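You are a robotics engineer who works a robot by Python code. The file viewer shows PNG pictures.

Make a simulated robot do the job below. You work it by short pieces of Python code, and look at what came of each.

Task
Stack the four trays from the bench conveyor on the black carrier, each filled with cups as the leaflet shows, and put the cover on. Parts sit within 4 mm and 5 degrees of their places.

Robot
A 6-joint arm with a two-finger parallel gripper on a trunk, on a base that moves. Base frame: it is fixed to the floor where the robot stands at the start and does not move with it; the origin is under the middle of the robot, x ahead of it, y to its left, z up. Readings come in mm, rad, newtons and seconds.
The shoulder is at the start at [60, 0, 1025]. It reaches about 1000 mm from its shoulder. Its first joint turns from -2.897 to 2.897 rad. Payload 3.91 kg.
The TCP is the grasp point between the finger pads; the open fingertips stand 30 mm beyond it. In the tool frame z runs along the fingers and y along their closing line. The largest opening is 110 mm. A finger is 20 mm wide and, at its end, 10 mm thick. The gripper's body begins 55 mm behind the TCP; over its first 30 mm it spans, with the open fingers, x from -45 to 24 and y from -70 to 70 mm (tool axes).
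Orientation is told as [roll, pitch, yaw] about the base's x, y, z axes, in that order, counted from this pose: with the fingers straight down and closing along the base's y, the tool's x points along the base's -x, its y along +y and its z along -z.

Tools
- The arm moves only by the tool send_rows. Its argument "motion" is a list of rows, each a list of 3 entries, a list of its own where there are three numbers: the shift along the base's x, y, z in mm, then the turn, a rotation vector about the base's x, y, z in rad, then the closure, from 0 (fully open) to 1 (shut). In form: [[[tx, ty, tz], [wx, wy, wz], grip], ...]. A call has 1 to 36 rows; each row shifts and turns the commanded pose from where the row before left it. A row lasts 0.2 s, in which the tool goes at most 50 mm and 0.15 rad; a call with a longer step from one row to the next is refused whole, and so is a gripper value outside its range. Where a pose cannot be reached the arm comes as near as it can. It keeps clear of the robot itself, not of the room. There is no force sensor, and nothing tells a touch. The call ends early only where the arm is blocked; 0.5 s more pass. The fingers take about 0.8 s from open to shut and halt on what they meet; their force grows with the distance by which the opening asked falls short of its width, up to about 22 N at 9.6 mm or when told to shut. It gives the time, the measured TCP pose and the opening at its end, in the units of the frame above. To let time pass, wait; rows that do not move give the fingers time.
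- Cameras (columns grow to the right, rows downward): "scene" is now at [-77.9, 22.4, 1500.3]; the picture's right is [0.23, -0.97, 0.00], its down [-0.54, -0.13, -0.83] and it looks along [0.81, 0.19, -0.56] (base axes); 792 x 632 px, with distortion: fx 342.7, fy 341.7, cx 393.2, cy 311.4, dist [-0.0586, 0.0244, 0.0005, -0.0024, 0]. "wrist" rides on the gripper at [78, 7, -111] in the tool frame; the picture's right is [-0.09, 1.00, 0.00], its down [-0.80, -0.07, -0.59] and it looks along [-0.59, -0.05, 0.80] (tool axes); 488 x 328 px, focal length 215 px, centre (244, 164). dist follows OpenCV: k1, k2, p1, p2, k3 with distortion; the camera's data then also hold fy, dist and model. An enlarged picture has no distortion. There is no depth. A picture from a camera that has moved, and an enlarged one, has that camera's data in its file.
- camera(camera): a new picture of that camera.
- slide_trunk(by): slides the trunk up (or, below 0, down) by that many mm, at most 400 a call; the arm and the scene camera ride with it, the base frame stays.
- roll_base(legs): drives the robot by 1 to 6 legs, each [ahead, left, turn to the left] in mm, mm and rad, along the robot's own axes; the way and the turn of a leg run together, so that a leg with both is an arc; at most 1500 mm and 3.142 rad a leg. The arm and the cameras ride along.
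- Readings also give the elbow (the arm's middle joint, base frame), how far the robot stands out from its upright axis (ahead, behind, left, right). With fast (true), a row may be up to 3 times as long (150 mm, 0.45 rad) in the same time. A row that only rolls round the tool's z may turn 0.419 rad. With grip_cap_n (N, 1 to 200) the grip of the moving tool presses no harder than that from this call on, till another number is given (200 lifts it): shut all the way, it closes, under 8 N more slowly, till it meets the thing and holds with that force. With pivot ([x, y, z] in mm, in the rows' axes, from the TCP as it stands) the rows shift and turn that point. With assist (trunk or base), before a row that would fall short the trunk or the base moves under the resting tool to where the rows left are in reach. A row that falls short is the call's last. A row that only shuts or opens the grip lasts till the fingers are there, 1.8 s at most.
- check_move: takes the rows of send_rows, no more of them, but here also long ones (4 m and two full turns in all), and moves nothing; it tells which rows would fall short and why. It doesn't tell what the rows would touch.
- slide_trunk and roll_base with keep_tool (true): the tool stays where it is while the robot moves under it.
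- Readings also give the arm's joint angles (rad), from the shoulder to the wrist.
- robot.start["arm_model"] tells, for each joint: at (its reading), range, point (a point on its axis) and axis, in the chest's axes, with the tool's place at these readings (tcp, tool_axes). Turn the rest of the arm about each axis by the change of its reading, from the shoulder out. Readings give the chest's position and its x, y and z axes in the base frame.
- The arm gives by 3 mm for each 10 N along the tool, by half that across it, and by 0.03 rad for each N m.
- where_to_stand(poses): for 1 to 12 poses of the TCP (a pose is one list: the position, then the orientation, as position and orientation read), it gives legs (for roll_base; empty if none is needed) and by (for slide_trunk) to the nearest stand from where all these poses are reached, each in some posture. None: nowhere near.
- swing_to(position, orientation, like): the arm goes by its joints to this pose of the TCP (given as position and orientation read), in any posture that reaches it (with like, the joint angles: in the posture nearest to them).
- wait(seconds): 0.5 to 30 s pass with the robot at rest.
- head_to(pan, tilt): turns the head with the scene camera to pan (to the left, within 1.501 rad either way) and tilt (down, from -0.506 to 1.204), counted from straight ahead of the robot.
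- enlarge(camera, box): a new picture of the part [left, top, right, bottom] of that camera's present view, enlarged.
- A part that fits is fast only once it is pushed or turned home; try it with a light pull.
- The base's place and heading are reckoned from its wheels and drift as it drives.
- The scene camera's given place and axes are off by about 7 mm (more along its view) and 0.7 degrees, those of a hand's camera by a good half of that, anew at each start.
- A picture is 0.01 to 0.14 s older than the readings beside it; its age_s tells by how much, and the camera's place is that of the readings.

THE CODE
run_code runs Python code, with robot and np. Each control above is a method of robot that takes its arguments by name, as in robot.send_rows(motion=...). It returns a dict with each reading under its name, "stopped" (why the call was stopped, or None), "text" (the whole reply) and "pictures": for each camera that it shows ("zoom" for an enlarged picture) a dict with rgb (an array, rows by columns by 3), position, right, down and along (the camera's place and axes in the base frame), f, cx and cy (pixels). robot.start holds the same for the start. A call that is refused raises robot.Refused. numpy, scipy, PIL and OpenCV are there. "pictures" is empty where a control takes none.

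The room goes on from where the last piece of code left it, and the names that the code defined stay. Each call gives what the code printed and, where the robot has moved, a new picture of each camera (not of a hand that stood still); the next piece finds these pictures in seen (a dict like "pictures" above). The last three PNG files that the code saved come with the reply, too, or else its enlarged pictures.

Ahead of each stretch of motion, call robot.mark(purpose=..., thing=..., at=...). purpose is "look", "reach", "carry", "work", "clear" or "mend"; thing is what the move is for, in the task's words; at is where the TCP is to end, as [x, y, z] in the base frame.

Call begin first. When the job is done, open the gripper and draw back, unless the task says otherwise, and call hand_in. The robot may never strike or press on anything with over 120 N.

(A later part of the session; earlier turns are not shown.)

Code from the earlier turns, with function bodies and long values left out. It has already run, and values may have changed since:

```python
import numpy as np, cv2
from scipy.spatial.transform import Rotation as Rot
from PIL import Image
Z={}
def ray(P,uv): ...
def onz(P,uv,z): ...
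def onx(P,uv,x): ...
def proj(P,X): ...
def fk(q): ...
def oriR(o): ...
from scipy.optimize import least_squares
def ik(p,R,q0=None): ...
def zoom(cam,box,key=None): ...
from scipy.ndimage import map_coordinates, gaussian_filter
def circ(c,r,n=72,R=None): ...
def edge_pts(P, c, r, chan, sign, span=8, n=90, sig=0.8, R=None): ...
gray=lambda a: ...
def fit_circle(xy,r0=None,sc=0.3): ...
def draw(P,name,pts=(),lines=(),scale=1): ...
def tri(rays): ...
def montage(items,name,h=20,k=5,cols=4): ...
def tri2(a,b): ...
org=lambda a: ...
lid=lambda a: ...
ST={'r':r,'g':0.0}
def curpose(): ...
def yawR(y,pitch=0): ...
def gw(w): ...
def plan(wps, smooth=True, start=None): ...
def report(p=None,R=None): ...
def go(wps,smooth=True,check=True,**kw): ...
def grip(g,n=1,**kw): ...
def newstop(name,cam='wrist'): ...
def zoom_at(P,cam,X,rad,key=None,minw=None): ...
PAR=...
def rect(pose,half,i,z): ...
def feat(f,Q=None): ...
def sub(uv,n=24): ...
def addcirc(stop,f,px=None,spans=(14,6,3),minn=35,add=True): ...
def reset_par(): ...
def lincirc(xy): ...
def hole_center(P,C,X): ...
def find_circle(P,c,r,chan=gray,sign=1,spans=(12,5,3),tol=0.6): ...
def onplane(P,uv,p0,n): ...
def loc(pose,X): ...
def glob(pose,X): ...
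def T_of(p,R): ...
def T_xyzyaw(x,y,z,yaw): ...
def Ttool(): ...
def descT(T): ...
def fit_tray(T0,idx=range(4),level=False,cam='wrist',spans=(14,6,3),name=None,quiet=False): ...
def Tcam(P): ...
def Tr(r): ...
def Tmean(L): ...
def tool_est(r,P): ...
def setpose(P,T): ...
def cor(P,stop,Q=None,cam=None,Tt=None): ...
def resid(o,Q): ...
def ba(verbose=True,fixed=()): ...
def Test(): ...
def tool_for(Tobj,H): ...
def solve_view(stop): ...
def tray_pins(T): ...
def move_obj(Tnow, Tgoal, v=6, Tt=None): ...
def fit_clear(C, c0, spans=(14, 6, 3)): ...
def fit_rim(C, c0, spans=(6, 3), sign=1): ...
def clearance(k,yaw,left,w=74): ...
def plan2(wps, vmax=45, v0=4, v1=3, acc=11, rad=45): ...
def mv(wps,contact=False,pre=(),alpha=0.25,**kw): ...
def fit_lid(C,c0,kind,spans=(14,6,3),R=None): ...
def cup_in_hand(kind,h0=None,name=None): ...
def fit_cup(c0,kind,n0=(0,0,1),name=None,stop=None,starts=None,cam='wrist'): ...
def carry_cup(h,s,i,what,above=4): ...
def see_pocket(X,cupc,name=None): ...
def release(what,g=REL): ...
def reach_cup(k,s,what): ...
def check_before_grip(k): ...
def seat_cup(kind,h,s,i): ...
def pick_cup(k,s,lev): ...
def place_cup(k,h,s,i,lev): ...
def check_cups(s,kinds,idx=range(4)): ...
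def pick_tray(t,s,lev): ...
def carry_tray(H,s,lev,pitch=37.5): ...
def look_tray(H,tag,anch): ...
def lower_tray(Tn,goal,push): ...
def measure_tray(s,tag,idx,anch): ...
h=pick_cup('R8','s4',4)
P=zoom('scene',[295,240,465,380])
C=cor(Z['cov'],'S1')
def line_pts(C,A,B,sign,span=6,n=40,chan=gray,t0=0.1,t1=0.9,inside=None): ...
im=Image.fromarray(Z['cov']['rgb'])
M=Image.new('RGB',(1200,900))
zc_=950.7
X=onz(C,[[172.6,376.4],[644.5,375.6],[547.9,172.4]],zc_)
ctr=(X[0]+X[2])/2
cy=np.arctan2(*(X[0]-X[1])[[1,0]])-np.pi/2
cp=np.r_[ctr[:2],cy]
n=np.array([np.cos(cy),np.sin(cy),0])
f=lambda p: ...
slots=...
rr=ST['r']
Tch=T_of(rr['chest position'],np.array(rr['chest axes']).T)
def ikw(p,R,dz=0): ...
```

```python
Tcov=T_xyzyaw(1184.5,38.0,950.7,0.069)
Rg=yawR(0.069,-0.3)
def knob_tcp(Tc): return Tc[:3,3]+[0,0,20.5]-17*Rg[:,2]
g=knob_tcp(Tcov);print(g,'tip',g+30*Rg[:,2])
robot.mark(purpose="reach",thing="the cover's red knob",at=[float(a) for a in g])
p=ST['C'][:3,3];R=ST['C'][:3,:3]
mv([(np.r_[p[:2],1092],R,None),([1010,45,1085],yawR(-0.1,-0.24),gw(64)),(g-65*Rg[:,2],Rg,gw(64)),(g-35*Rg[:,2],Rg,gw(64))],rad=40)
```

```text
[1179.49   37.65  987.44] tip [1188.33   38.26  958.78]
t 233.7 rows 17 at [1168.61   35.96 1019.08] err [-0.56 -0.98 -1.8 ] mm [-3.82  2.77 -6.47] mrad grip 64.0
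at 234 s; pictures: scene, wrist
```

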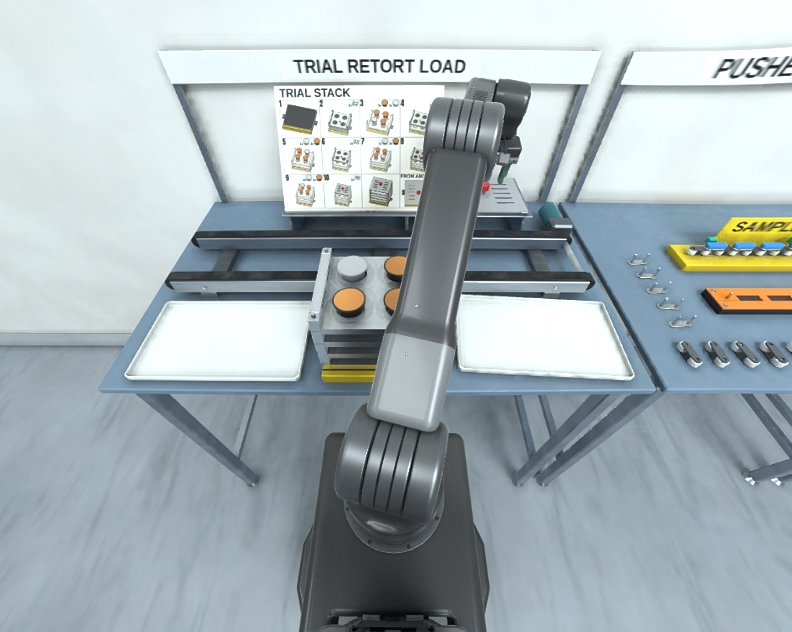

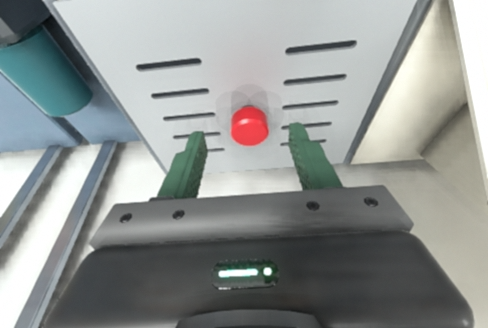

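```python
SLW=[2.5]
def slot_outline(cx,cy,w,hl=25.1):
    pts=[];nr=[]
    for y in np.linspace(-(hl-w),hl-w,10):
        for s in(-1,1): pts.append([cx+s*w,cy+y,0]);nr.append([s,0,0])
    for s in(-1,1):
        for a in np.linspace(-1.1,1.1,7): pts.append([cx+w*np.sin(a),cy+s*(hl-w+w*np.cos(a)),0]);nr.append([np.sin(a),s*np.cos(a),0])
    return np.array(pts),np.array(nr)
def fit_cover(T0,xs=(-50,-25,0),spans=(2.4,1.2,0.6),name=None,cam='wrist',stop=None,sides=(-1,1),freew=False,level=False,sign=1):
    P=robot.camera(camera=cam)['pictures'][cam];C=cor(P,stop,cam=cam)
    pics={s:cor(zoom_at(C,cam,T0[:3,:3]@[np.mean(xs),55*s,0]+T0[:3,3],(max(xs)-min(xs))/2+14),stop,cam=cam) for s in sides}
    mk=lambda x:T_of(T0[:3,3]+x[:3],Rot.from_rotvec(x[3:6]*1e-2).as_matrix()@T0[:3,:3])
    x=np.zeros(7)
    for j,sp in enumerate(spans):
        T=mk(x);E=[]
        for s,Cz in pics.items():
            rgb=Cz['rgb'].astype(float);im=gaussian_filter(gray(rgb),0.7);gr=gaussian_filter(rgb[...,1]-rgb[...,0],2.5);Hh,Ww=im.shape
            for cx in xs:
                pts,nr=slot_outline(cx,55*s,SLW[0]+x[6]);ss=np.linspace(-sp,sp,41);uvs=[]
                for a,b in zip(pts,nr):
                    q=proj(Cz,(a+ss[:,None]*b)@T[:3,:3].T+T[:3,3])
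                    if q.min()<1 or q[:,0].max()>Ww-2 or q[:,1].max()>Hh-2: continue
                    g=np.gradient(gaussian_filter(map_coordinates(im,[q[:,1],q[:,0]],order=1),1));g=g if sign else np.abs(g);i=np.argmax(g)
                    if 0<i<40 and g[i]/(ss[1]-ss[0])>25 and gr[int(q[i,1]),int(q[i,0])]<15: uvs.append(q[i])
                if uvs: E.append((Cz,cx,55*s,np.array(uvs),s))
        def res(x,pr=True):
            T=mk(x);out=[];w=SLW[0]+x[6]
            for Cz,cx,cy,uv,s in E:
                L=(np.atleast_2d(onplane(Cz,uv,T[:3,3],T[:3,2]))-T[:3,3])@T[:3,:3]
                out.append(np.hypot(L[:,0]-cx,np.maximum(np.abs(L[:,1]-cy)-(25.1-w),0))-w)
            if pr: out.append(np.r_[x[3:5]*(30 if level else (1 if j==0 else 0.1)),x[6]*(0.3 if freew else 30),x[2]*0.05])
            return np.concatenate(out)
        x=least_squares(res,x,loss='cauchy',f_scale=0.5 if j==0 else 0.15).x
    T=mk(x);f=res(x,False);ok=np.abs(f)<0.3
    print('cover',descT(T),'w %.2f'%(SLW[0]+x[6]),'n',ok.sum(),'/',len(f),'sd %.3f'%f[ok].std())
    if freew: SLW[0]+=x[6]
    if name:
        ims=[]
        for s,Cz in pics.items():
            pts=np.vstack([e[3] for e in E if e[4]==s]);draw(Cz,'/tmp/_t.png',pts=pts,lines=[proj(Cz,np.array([[cx,30*s,0],[cx,80*s,0]])@T[:3,:3].T+T[:3,3]) for cx in xs]);ims.append(np.array(Image.open('/tmp/_t.png')))
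        Image.fromarray(np.hstack(ims)).save(name)
    return T
Tc=fit_cover(Tcov,spans=(3.5,2,1,0.6),name='m.png',freew=True)
Tc2=fit_cover(Tc,spans=(1.2,0.6),level=True)
```

```text
cover p [1182.72   38.81  950.54] rpy(mrad) [11.57  5.65 79.14] w 1.84 n 123 / 193 sd 0.138
cover p [1182.71   38.82  950.59] rpy(mrad) [11.57  5.65 78.44] w 1.84 n 130 / 200 sd 0.160
at 234 s; pictures: _t.png, m.png
```

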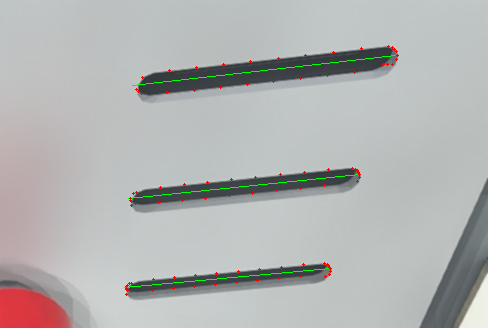

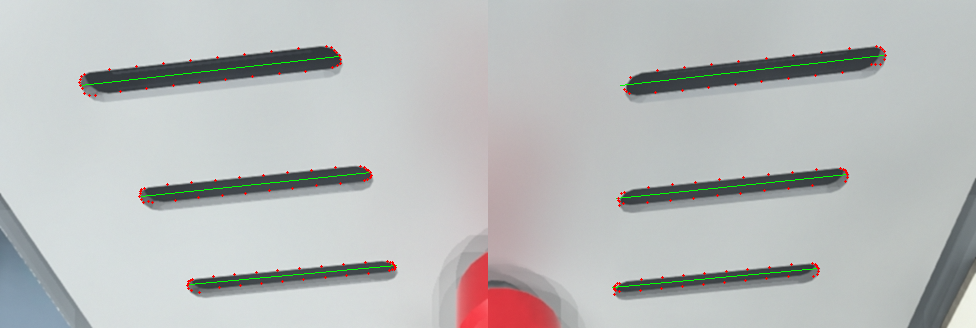

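```python
SLW=[2.5];THK=[3.0]
def fit_cover(T0,xs=(-50,-25,0),spans=(2.4,1.2,0.6),name=None,freew=False,edges=True,nearonly=False):
    cam='wrist';stop=None
    P=robot.camera(camera=cam)['pictures'][cam];C=cor(P,stop,cam=cam)
    W=lambda T,a:np.asarray(a)@T[:3,:3].T+T[:3,3]
    pics={s:cor(zoom_at(C,cam,W(T0,[np.mean(xs),55*s,0]),(max(xs)-min(xs))/2+14),stop,cam=cam) for s in(-1,1)}
    epics={s:cor(zoom_at(C,cam,W(T0,[0,108*s,0]),55),stop,cam=cam) for s in(-1,1)} if edges else {}
    mk=lambda x:T_of(T0[:3,3]+x[:3],Rot.from_rotvec(x[3:6]*1e-2).as_matrix()@T0[:3,:3])
    x=np.zeros(8)
    def search(Cz,im,gr,T,a,b,sp,signed,thr):
        ss=np.linspace(-sp,sp,41);q=proj(Cz,W(T,a+ss[:,None]*b));Hh,Ww=im.shape
        if q.min()<1 or q[:,0].max()>Ww-2 or q[:,1].max()>Hh-2: return None
        g=np.gradient(gaussian_filter(map_coordinates(im,[q[:,1],q[:,0]],order=1),1));g=g if signed else np.abs(g);i=np.argmax(g)
        if 0<i<40 and g[i]/(ss[1]-ss[0])>thr and gr[int(q[i,1]),int(q[i,0])]<18: return q[i]
    prep=lambda Cz:(gaussian_filter(gray(Cz['rgb'].astype(float)),0.7),gaussian_filter(Cz['rgb'][...,1].astype(float)-Cz['rgb'][...,0],2.5))
    for j,sp in enumerate(spans):
        T=mk(x);E=[];EL=[];cl=(C['position']-T[:3,3])@T[:3,:3]
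        for s,Cz in pics.items():
            im,gr=prep(Cz)
            for cx in xs:
                pts,nr=slot_outline(cx,55*s,SLW[0]+x[6]);uvs={0:[],1:[]}
                for a,b in zip(pts,nr):
                    v=cl-a;cs=(b@v)/np.linalg.norm(v[:2])
                    if abs(cs)<0.2: continue
                    far=int(cs<0)
                    if far and nearonly: continue
                    q=search(Cz,im,gr,T,a-[0,0,far*(THK[0]+x[7])],b,sp,not nearonly,20)
                    if q is not None: uvs[far].append(q)
                for far in(0,1):
                    if uvs[far]: E.append((Cz,cx,55*s,np.array(uvs[far]),s,far))
        for s,Cz in epics.items():
            im,gr=prep(Cz);uv=[search(Cz,im,gr*0,T,np.array([a,108.1*s,0]),np.array([0,s,0.]),sp,False,8) for a in np.linspace(-55,75,40)]
            uv=[u for u in uv if u is not None]
            if uv: EL.append((Cz,s,np.array(uv)))
        def res(x,pr=True):
            T=mk(x);out=[];w=SLW[0]+x[6]
            for Cz,cx,cy,uv,s,far in E:
                L=(np.atleast_2d(onplane(Cz,uv,W(T,[0,0,-far*(THK[0]+x[7])]),T[:3,2]))-T[:3,3])@T[:3,:3]
                out.append(np.hypot(L[:,0]-cx,np.maximum(np.abs(L[:,1]-cy)-(25.1-w),0))-w)
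            for Cz,s,uv in EL:
                L=(np.atleast_2d(onplane(Cz,uv,T[:3,3],T[:3,2]))-T[:3,3])@T[:3,:3];out.append(L[:,1]*s-108.1)
            if pr: out.append(np.r_[x[3:5]*(1 if j==0 else 0.1),x[6]*(1 if freew else 30),x[7]*(1 if freew else 30),x[2]*0.05])
            return np.concatenate(out)
        x=least_squares(res,x,loss='cauchy',f_scale=0.5 if j==0 else 0.15).x
    T=mk(x);f=res(x,False);ok=np.abs(f)<0.3
    print('cover',descT(T),'w %.2f t %.2f'%(SLW[0]+x[6],THK[0]+x[7]),'n',ok.sum(),'/',len(f),'sd %.3f'%f[ok].std(),'edge pts',[len(e[2]) for e in EL])
    if freew: SLW[0]+=x[6];THK[0]+=x[7]
    if name:
        ims=[]
        for s,Cz in pics.items():
            pts=np.vstack([e[3] for e in E if e[4]==s]);draw(Cz,'t.png',pts=pts);ims.append(np.array(Image.open('t.png')))
        for s,Cz in epics.items():
            draw(Cz,'t.png',pts=sum([list(e[2]) for e in EL if e[1]==s],[]),lines=[proj(Cz,W(T,[[-70,108.1*s,0],[93.9,108.1*s,0],[93.9,0,0]]))]);ims.append(np.array(Image.open('t.png')))
        Image.fromarray(np.vstack([np.hstack(ims[i:i+2]) for i in range(0,len(ims),2)])).save(name)
    return T
Tc=fit_cover(T_xyzyaw(1183.3,38.5,950.6,0.074),spans=(2.5,1.5,0.8),freew=True)
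Tc=fit_cover(Tc,spans=(1.2,0.6),name='m.png',freew=True)
```

```text
cover p [1183.22   39.13  951.51] rpy(mrad) [-0.38 -0.83 70.18] w 3.02 t 3.35 n 240 / 255 sd 0.093 edge pts [33, 33]
cover p [1183.25   39.08  951.55] rpy(mrad) [ 0.19 -0.71 70.39] w 3.04 t 3.44 n 240 / 256 sd 0.103 edge pts [34, 33]
at 234 s; pictures: t.png, m.png
```

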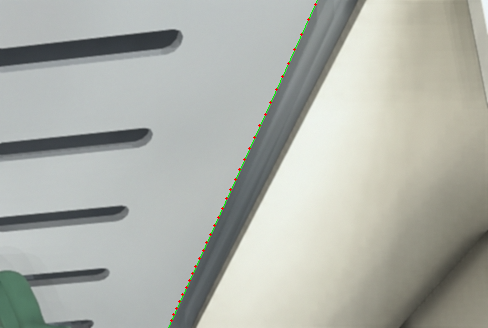

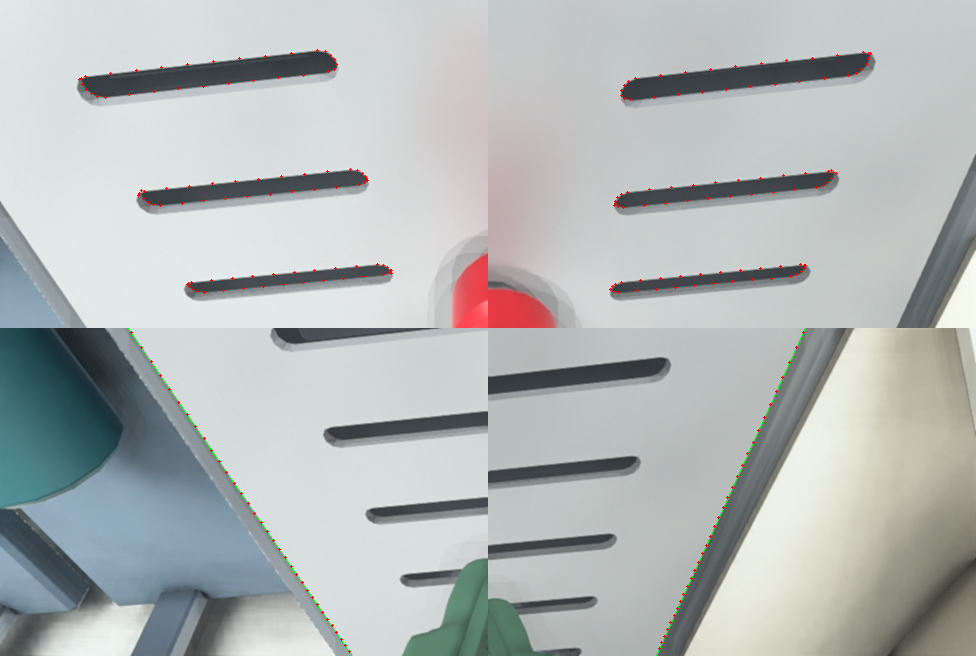

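```python
Tc0=T_xyzyaw(1183.3,39.0,951.5,0.070)
g=knob_tcp(Tc0)
mv([(g,Rg,gw(56))],vmax=14)
Tt=Test();Tc=fit_cover(Tc0,spans=(2.2,1.2,0.6));HC=np.linalg.inv(Tt)@Tc
kn=np.linalg.inv(Tt)@np.r_[Tc[:3,3]+[0,0,20.5],1];print('knob in tool',kn)
assert abs(kn[0])<3.5 and abs(kn[1])<3 and abs(kn[2]-17)<3
grip(1.0)
Tt=Test();Tc=fit_cover(Tt@HC,spans=(2.2,1.2,0.6),name='m.png');HC=np.linalg.inv(Tt)@Tc;print('in hand',descT(HC))
```

```text
t 235.5 rows 4 at [1178.33   38.98  988.13] err [ 0.04  0.33 -0.11] mm [-2.02 -0.63 -2.33] mrad grip 55.9
cover p [1184.05   38.74  952.17] rpy(mrad) [-1.3  -0.99 68.21] w 3.08 t 3.44 n 234 / 247 sd 0.107 edge pts [35, 33]
knob in tool [-0.86 -0.59 16.46  1.  ]
t 236.7 pos [1178.7   38.7  988. ] ori [0.0, -0.3, 0.067] grip 31.9
cover p [1184.36   38.88  952.53] rpy(mrad) [-1.09 -1.53 68.73] w 3.04 t 3.44 n 244 / 256 sd 0.108 edge pts [36, 33]
in hand p [ 4.48 -0.08 36.22] rpy(mrad) [-3141.45  -297.38  3139.75]
at 237 s; pictures: scene, wrist, t.png, m.png
```

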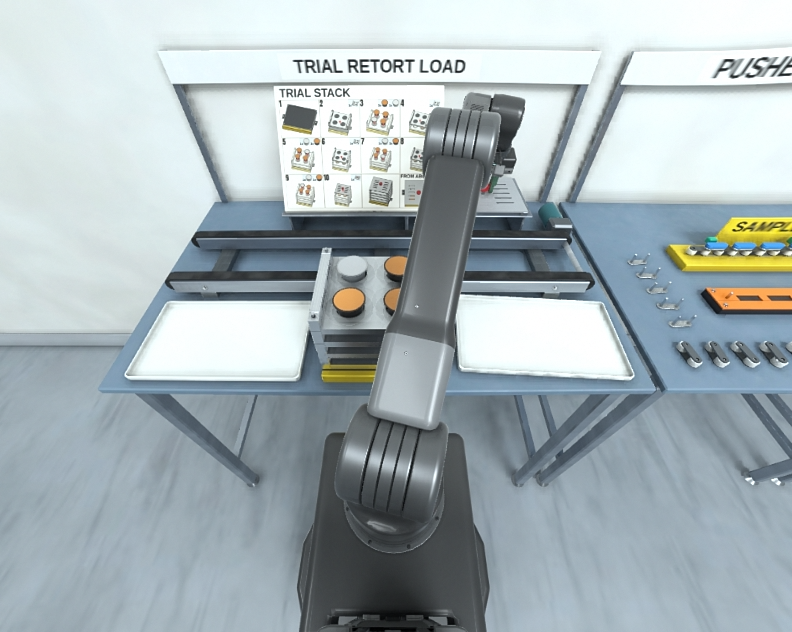

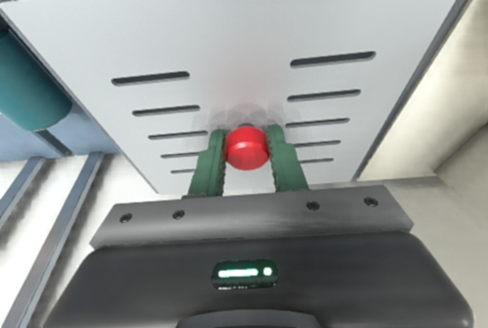

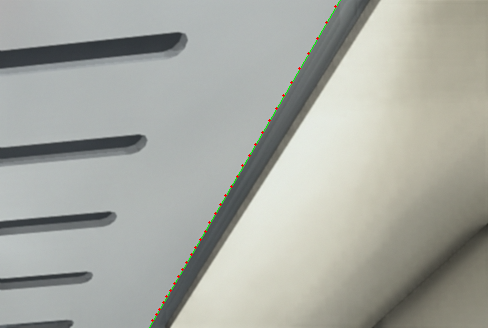

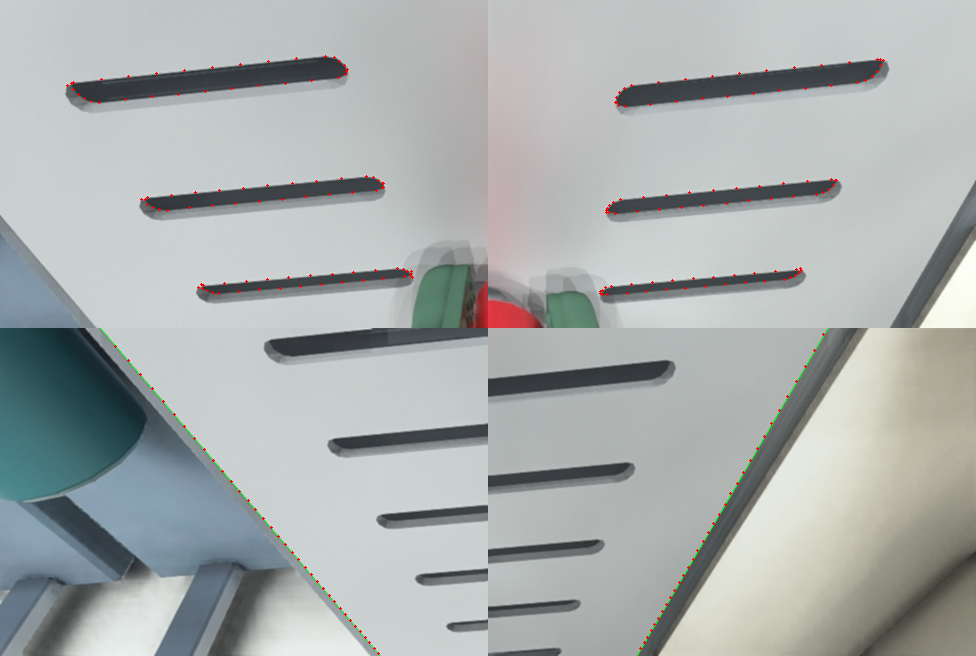

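```python
q=PAR['s4'];goalC=T_xyzyaw(q[0],q[1],q[2]+37.0,0.0665);pg,Rq=tool_for(goalC,HC)
robot.mark(purpose="carry",thing="the cover onto the stack",at=[float(a) for a in pg])
p=ST['C'][:3,3];R=ST['C'][:3,:3]
wp=[(p+[-2,-1,45],R,None),([990,22,pg[2]+42],Rq,None),(pg+[0,0,42],Rq,None),(pg+[0,0,15],Rq,None)]
rows,_,Xs=plan2(wp,rad=35,vmax=36,acc=7);print(len(rows));print(np.round(Xs+(goalC[:3,3]-pg))[::2].tolist())
mv(wp,rad=35,vmax=36,acc=7)
Tt=Test();Tc=fit_cover(Tt@HC,spans=(1.5,0.9,0.6),name='m.png');HC2=np.linalg.inv(Tt)@Tc;print('in hand',descT(HC2));print('goal',descT(goalC))
```

```text
24
[[1185.0, 39.0, 952.0], [1184.0, 39.0, 974.0], [1155.0, 36.0, 1011.0], [1091.0, 30.0, 1041.0], [1026.0, 25.0, 1072.0], [966.0, 54.0, 1086.0], [915.0, 105.0, 1086.0], [864.0, 156.0, 1086.0], [814.0, 206.0, 1086.0], [772.0, 249.0, 1086.0], [741.0, 280.0, 1086.0], [726.0, 295.0, 1073.0], [726.0, 295.0, 1059.0]]
t 242.5 rows 24 at [ 719.97  295.18 1095.62] err [-0.18  0.2   0.85] mm [-0.57  0.19  2.99] mrad grip 31.8
cover p [ 726.31  295.41 1059.64] rpy(mrad) [-0.03 -0.41 69.42] w 3.09 t 3.44 n 192 / 211 sd 0.107 edge pts [36, 33]
in hand p [ 4.47 -0.2  36.27] rpy(mrad) [-3140.95  -296.74  3139.83]
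goal p [ 726.47  295.33 1043.83] rpy(mrad) [ 0.   0.  66.5]
at 243 s; pictures: scene, wrist, t.png, m.png
```

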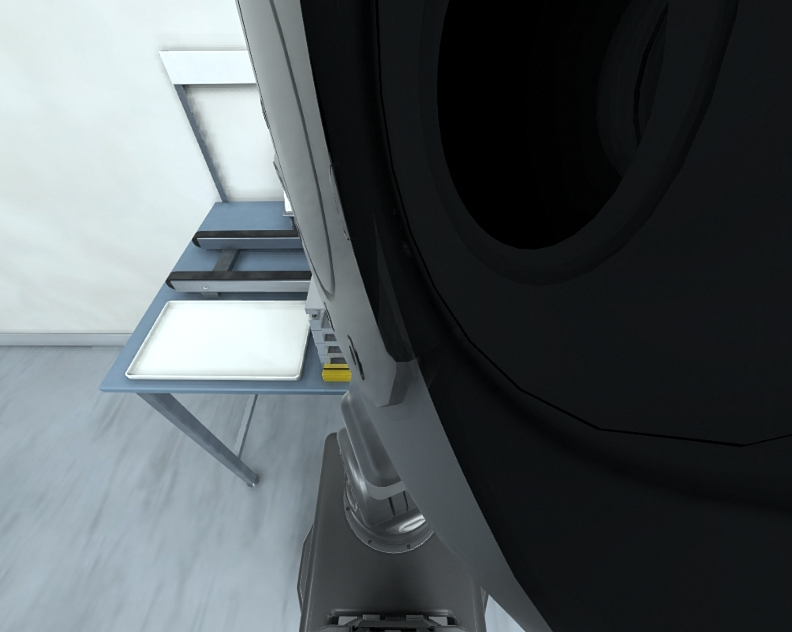

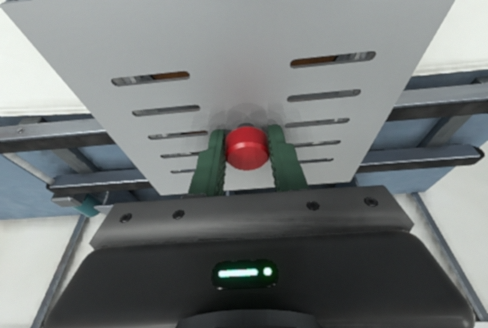

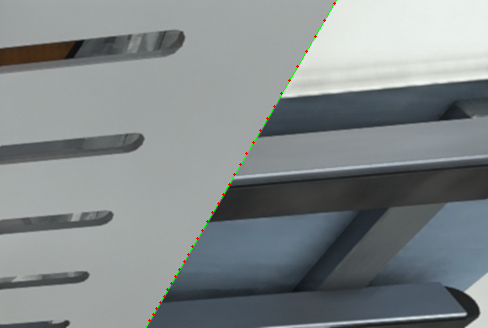

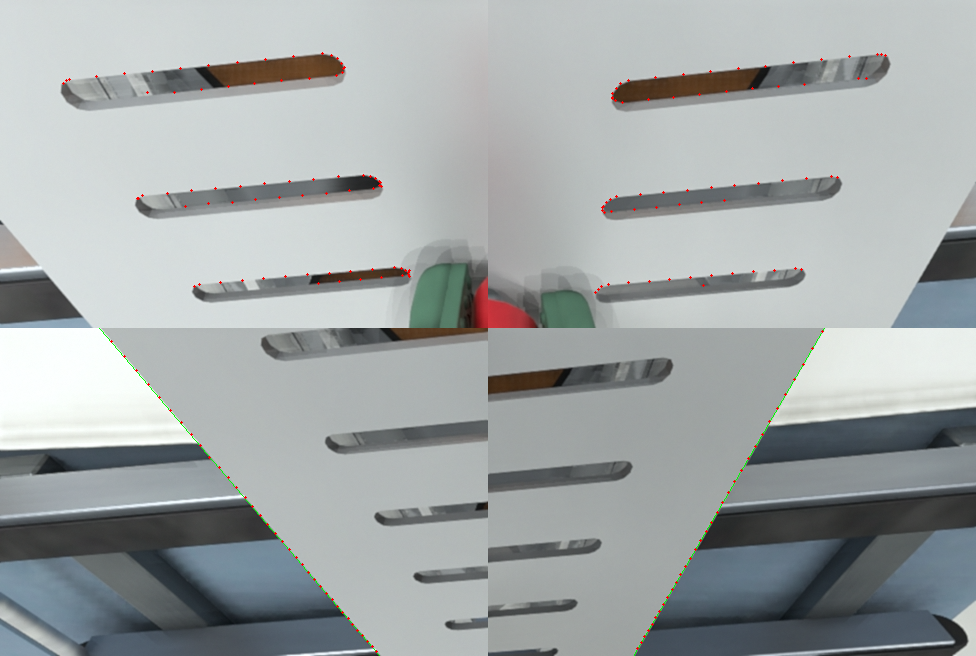

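```python
print(ST['r']['text'])
S=newstop('SQ','scene');C=cor(S,'SQ');print(C['position'])
W=lambda T,a:np.asarray(a,float)@T[:3,:3].T+T[:3,3]
P=zoom('scene',[284,290,350,342]);Cz=cor(P,'SQ')
T4=T_xyzyaw(*PAR['s4'][:3],PAR['s4'][3])
draw(P,'a.png',pts=list(proj(Cz,W(Tc,[[-93.9,108.1,0],[-93.9,108.1,-14],[-93.9,90,-14],[-60,108.1,0]])))+list(proj(Cz,W(T4,[[-93.9,108,23],[-93.9,90,23],[-85,99,29.6]]))),scale=1)
```

```text
t: 242.5
position: [719.1, 295.7, 1095.5]
orientation: [-0.001, -0.298, 0.068]
grip_width: 31.8
joint angles: [-0.398, -0.082, 0.0, 1.988, -0.136, 0.963, 0.452]
elbow: [343.2, 205.7, 1447.2]
joints allow a turn about the tool's z of: [2.443, -3.316]
trunk travel left (down, up): [-440.0, 100.0]
robot x, y, heading: [354.5, 236.2, 0.055]
stands out: [394.0, 280.0, 280.0, 280.0]
chest position: [355.0, 239.2, 1024.7]
chest axes: [[0.9982, 0.0594, -0.0001], [-0.0594, 0.9982, -0.0001], [0.0001, 0.0001, 1.0]]
head pan, tilt: [0.0, 0.848]
[ 279.9   233.03 1461.85]
at 243 s; pictures: a.png
```

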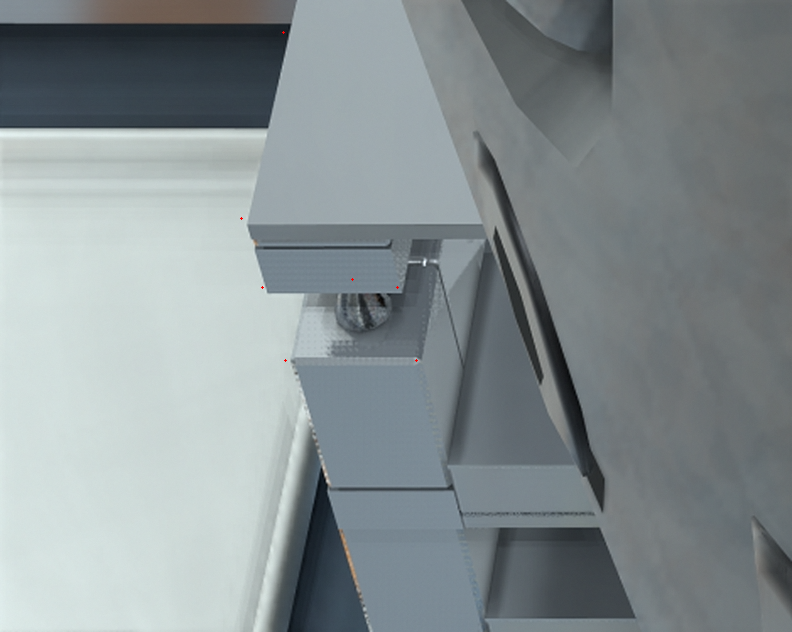

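```python
Tn=Tc.copy();Tn[:3,3]+=[-0.3,0,-0.7]
lower_tray(Tn,goalC,1.5)
Tt=Test();Tc=fit_cover(Tt@HC2,spans=(1.5,0.9,0.6));HC3=np.linalg.inv(Tt)@Tc;print('in hand',descT(HC3))
S=newstop('SR','scene');P=zoom('scene',[284,290,350,342]);Cz=cor(P,'SR')
draw(P,'a.png',pts=list(proj(Cz,W(goalC,[[-93.9,108.1,0],[-93.9,108.1,-14],[-93.9,90,-14],[-60,108.1,0]]))),scale=1)
```

```text
shift [  0.47  -0.06 -16.6 ] turn [ 0.    0.29 -2.04]
t 243.6 rows 4 at [ 720.93  294.91 1079.92] err [ 0.36 -0.07  1.53] mm [-0.08 -1.94 -3.31] mrad grip 31.9
cover p [ 727.36  295.12 1043.93] rpy(mrad) [ 0.94 -2.36 63.65] w 3.08 t 3.44 n 203 / 226 sd 0.114 edge pts [36, 33]
in hand p [ 4.45 -0.18 36.29] rpy(mrad) [-3139.65  -296.6   3137.92]
at 244 s; pictures: scene, wrist, a.png
```

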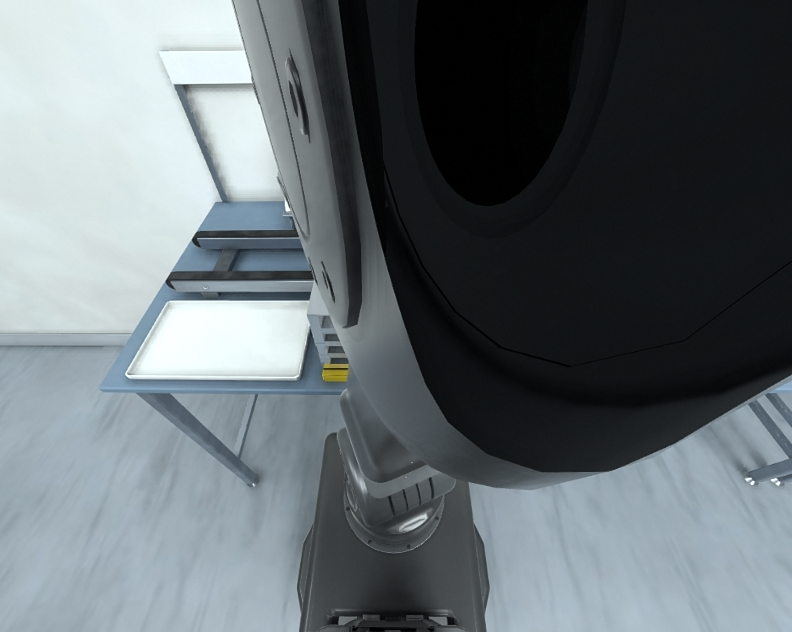

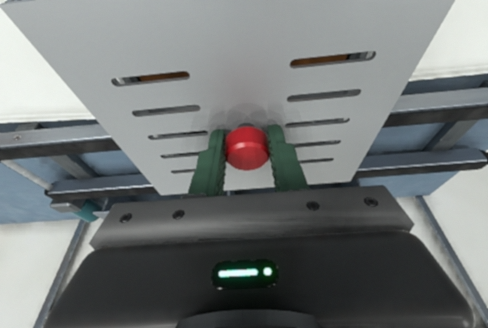

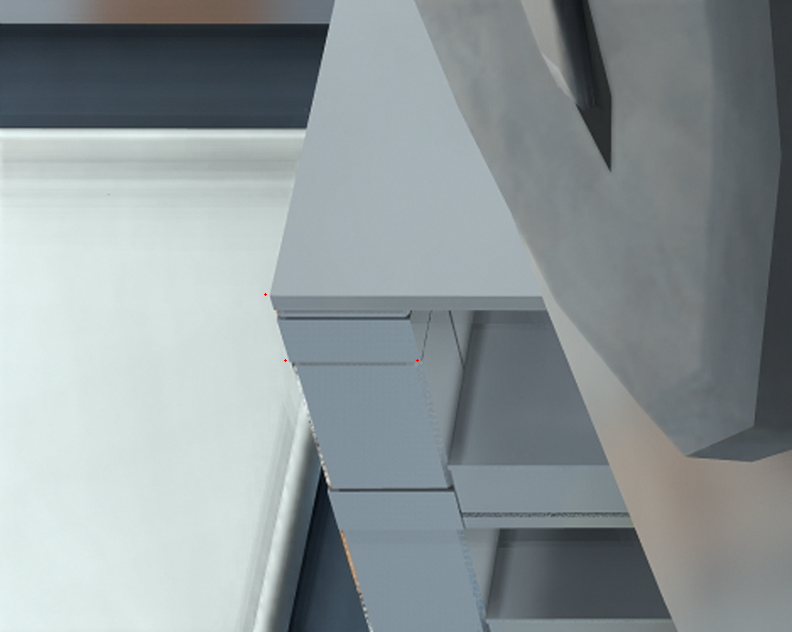

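```python
robot.mark(purpose="clear",thing="the cover and the finished stack",at=[660,770,1120])
grip(gw(70))
p=ST['C'][:3,3];R=ST['C'][:3,:3]
mv([(p+[18,0,62],yawR(0.067,-0.12),None),([730,480,1140],yawR(0.067,0),0.0),([660,770,1120],yawR(0.067,0),0.0)],rad=28)
S=newstop('SZ','scene');C=cor(S,'SZ')
P=zoom('scene',[290,228,470,390]);Cz=cor(P,'SZ');Image.fromarray(P['rgb']).save('a.png')
car=PAR['car'];Tn=T_xyzyaw(car[0],car[1],1043.8,car[2])
cs=W(Tn,[[-93.9,108.1,0],[-93.9,-108.1,0],[93.9,-108.1,0],[93.9,108.1,0]])
montage([(P,uv) for uv in proj(Cz,cs)],'m.png',h=20,k=7)
P2=zoom('scene',[310,300,450,390]);Image.fromarray(P2['rgb']).save('b.png')
```

```text
t 244.4 pos [ 720.9  295.6 1078.1] ori [0.001, -0.299, 0.06] grip 69.7
t 248.9 rows 17 at [ 661.28  771.26 1120.54] err [1.28 1.26 0.54] mm [ 0.92 -7.07 -6.79] mrad grip 108.4
at 249 s; pictures: scene, wrist, a.png, m.png, b.png
```

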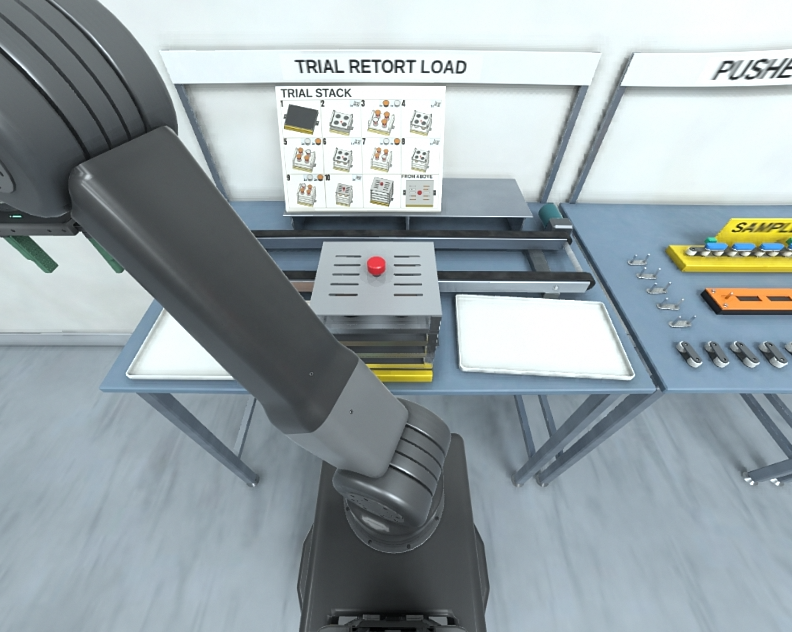

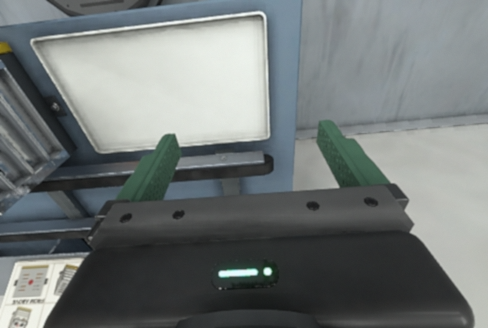

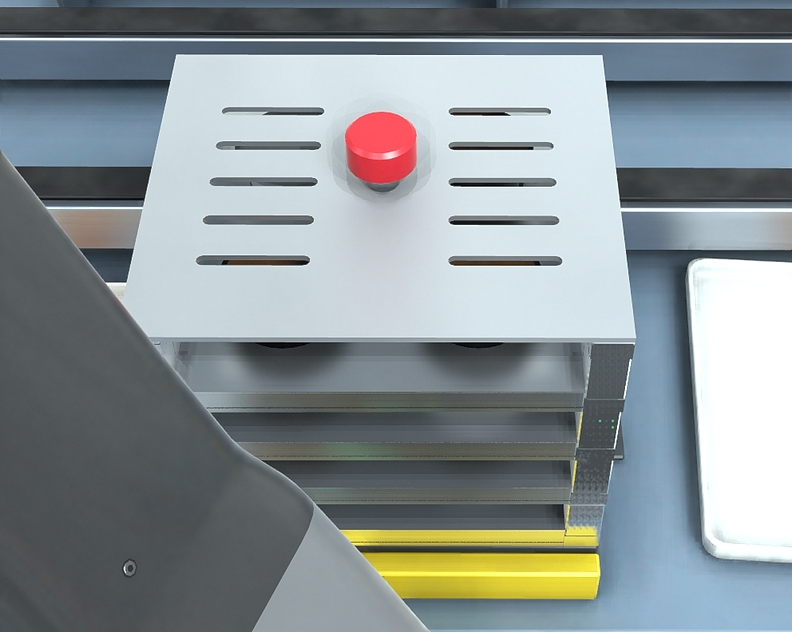

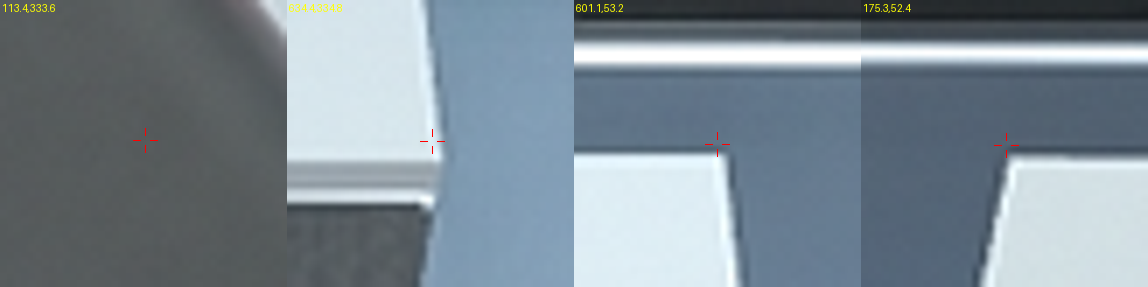

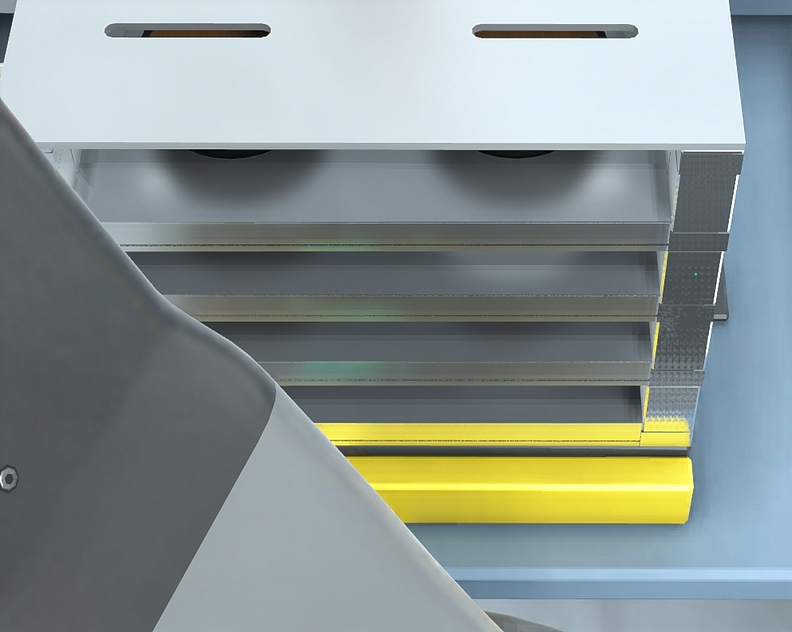

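Request:
hand_in()

```text
Handed in.
```

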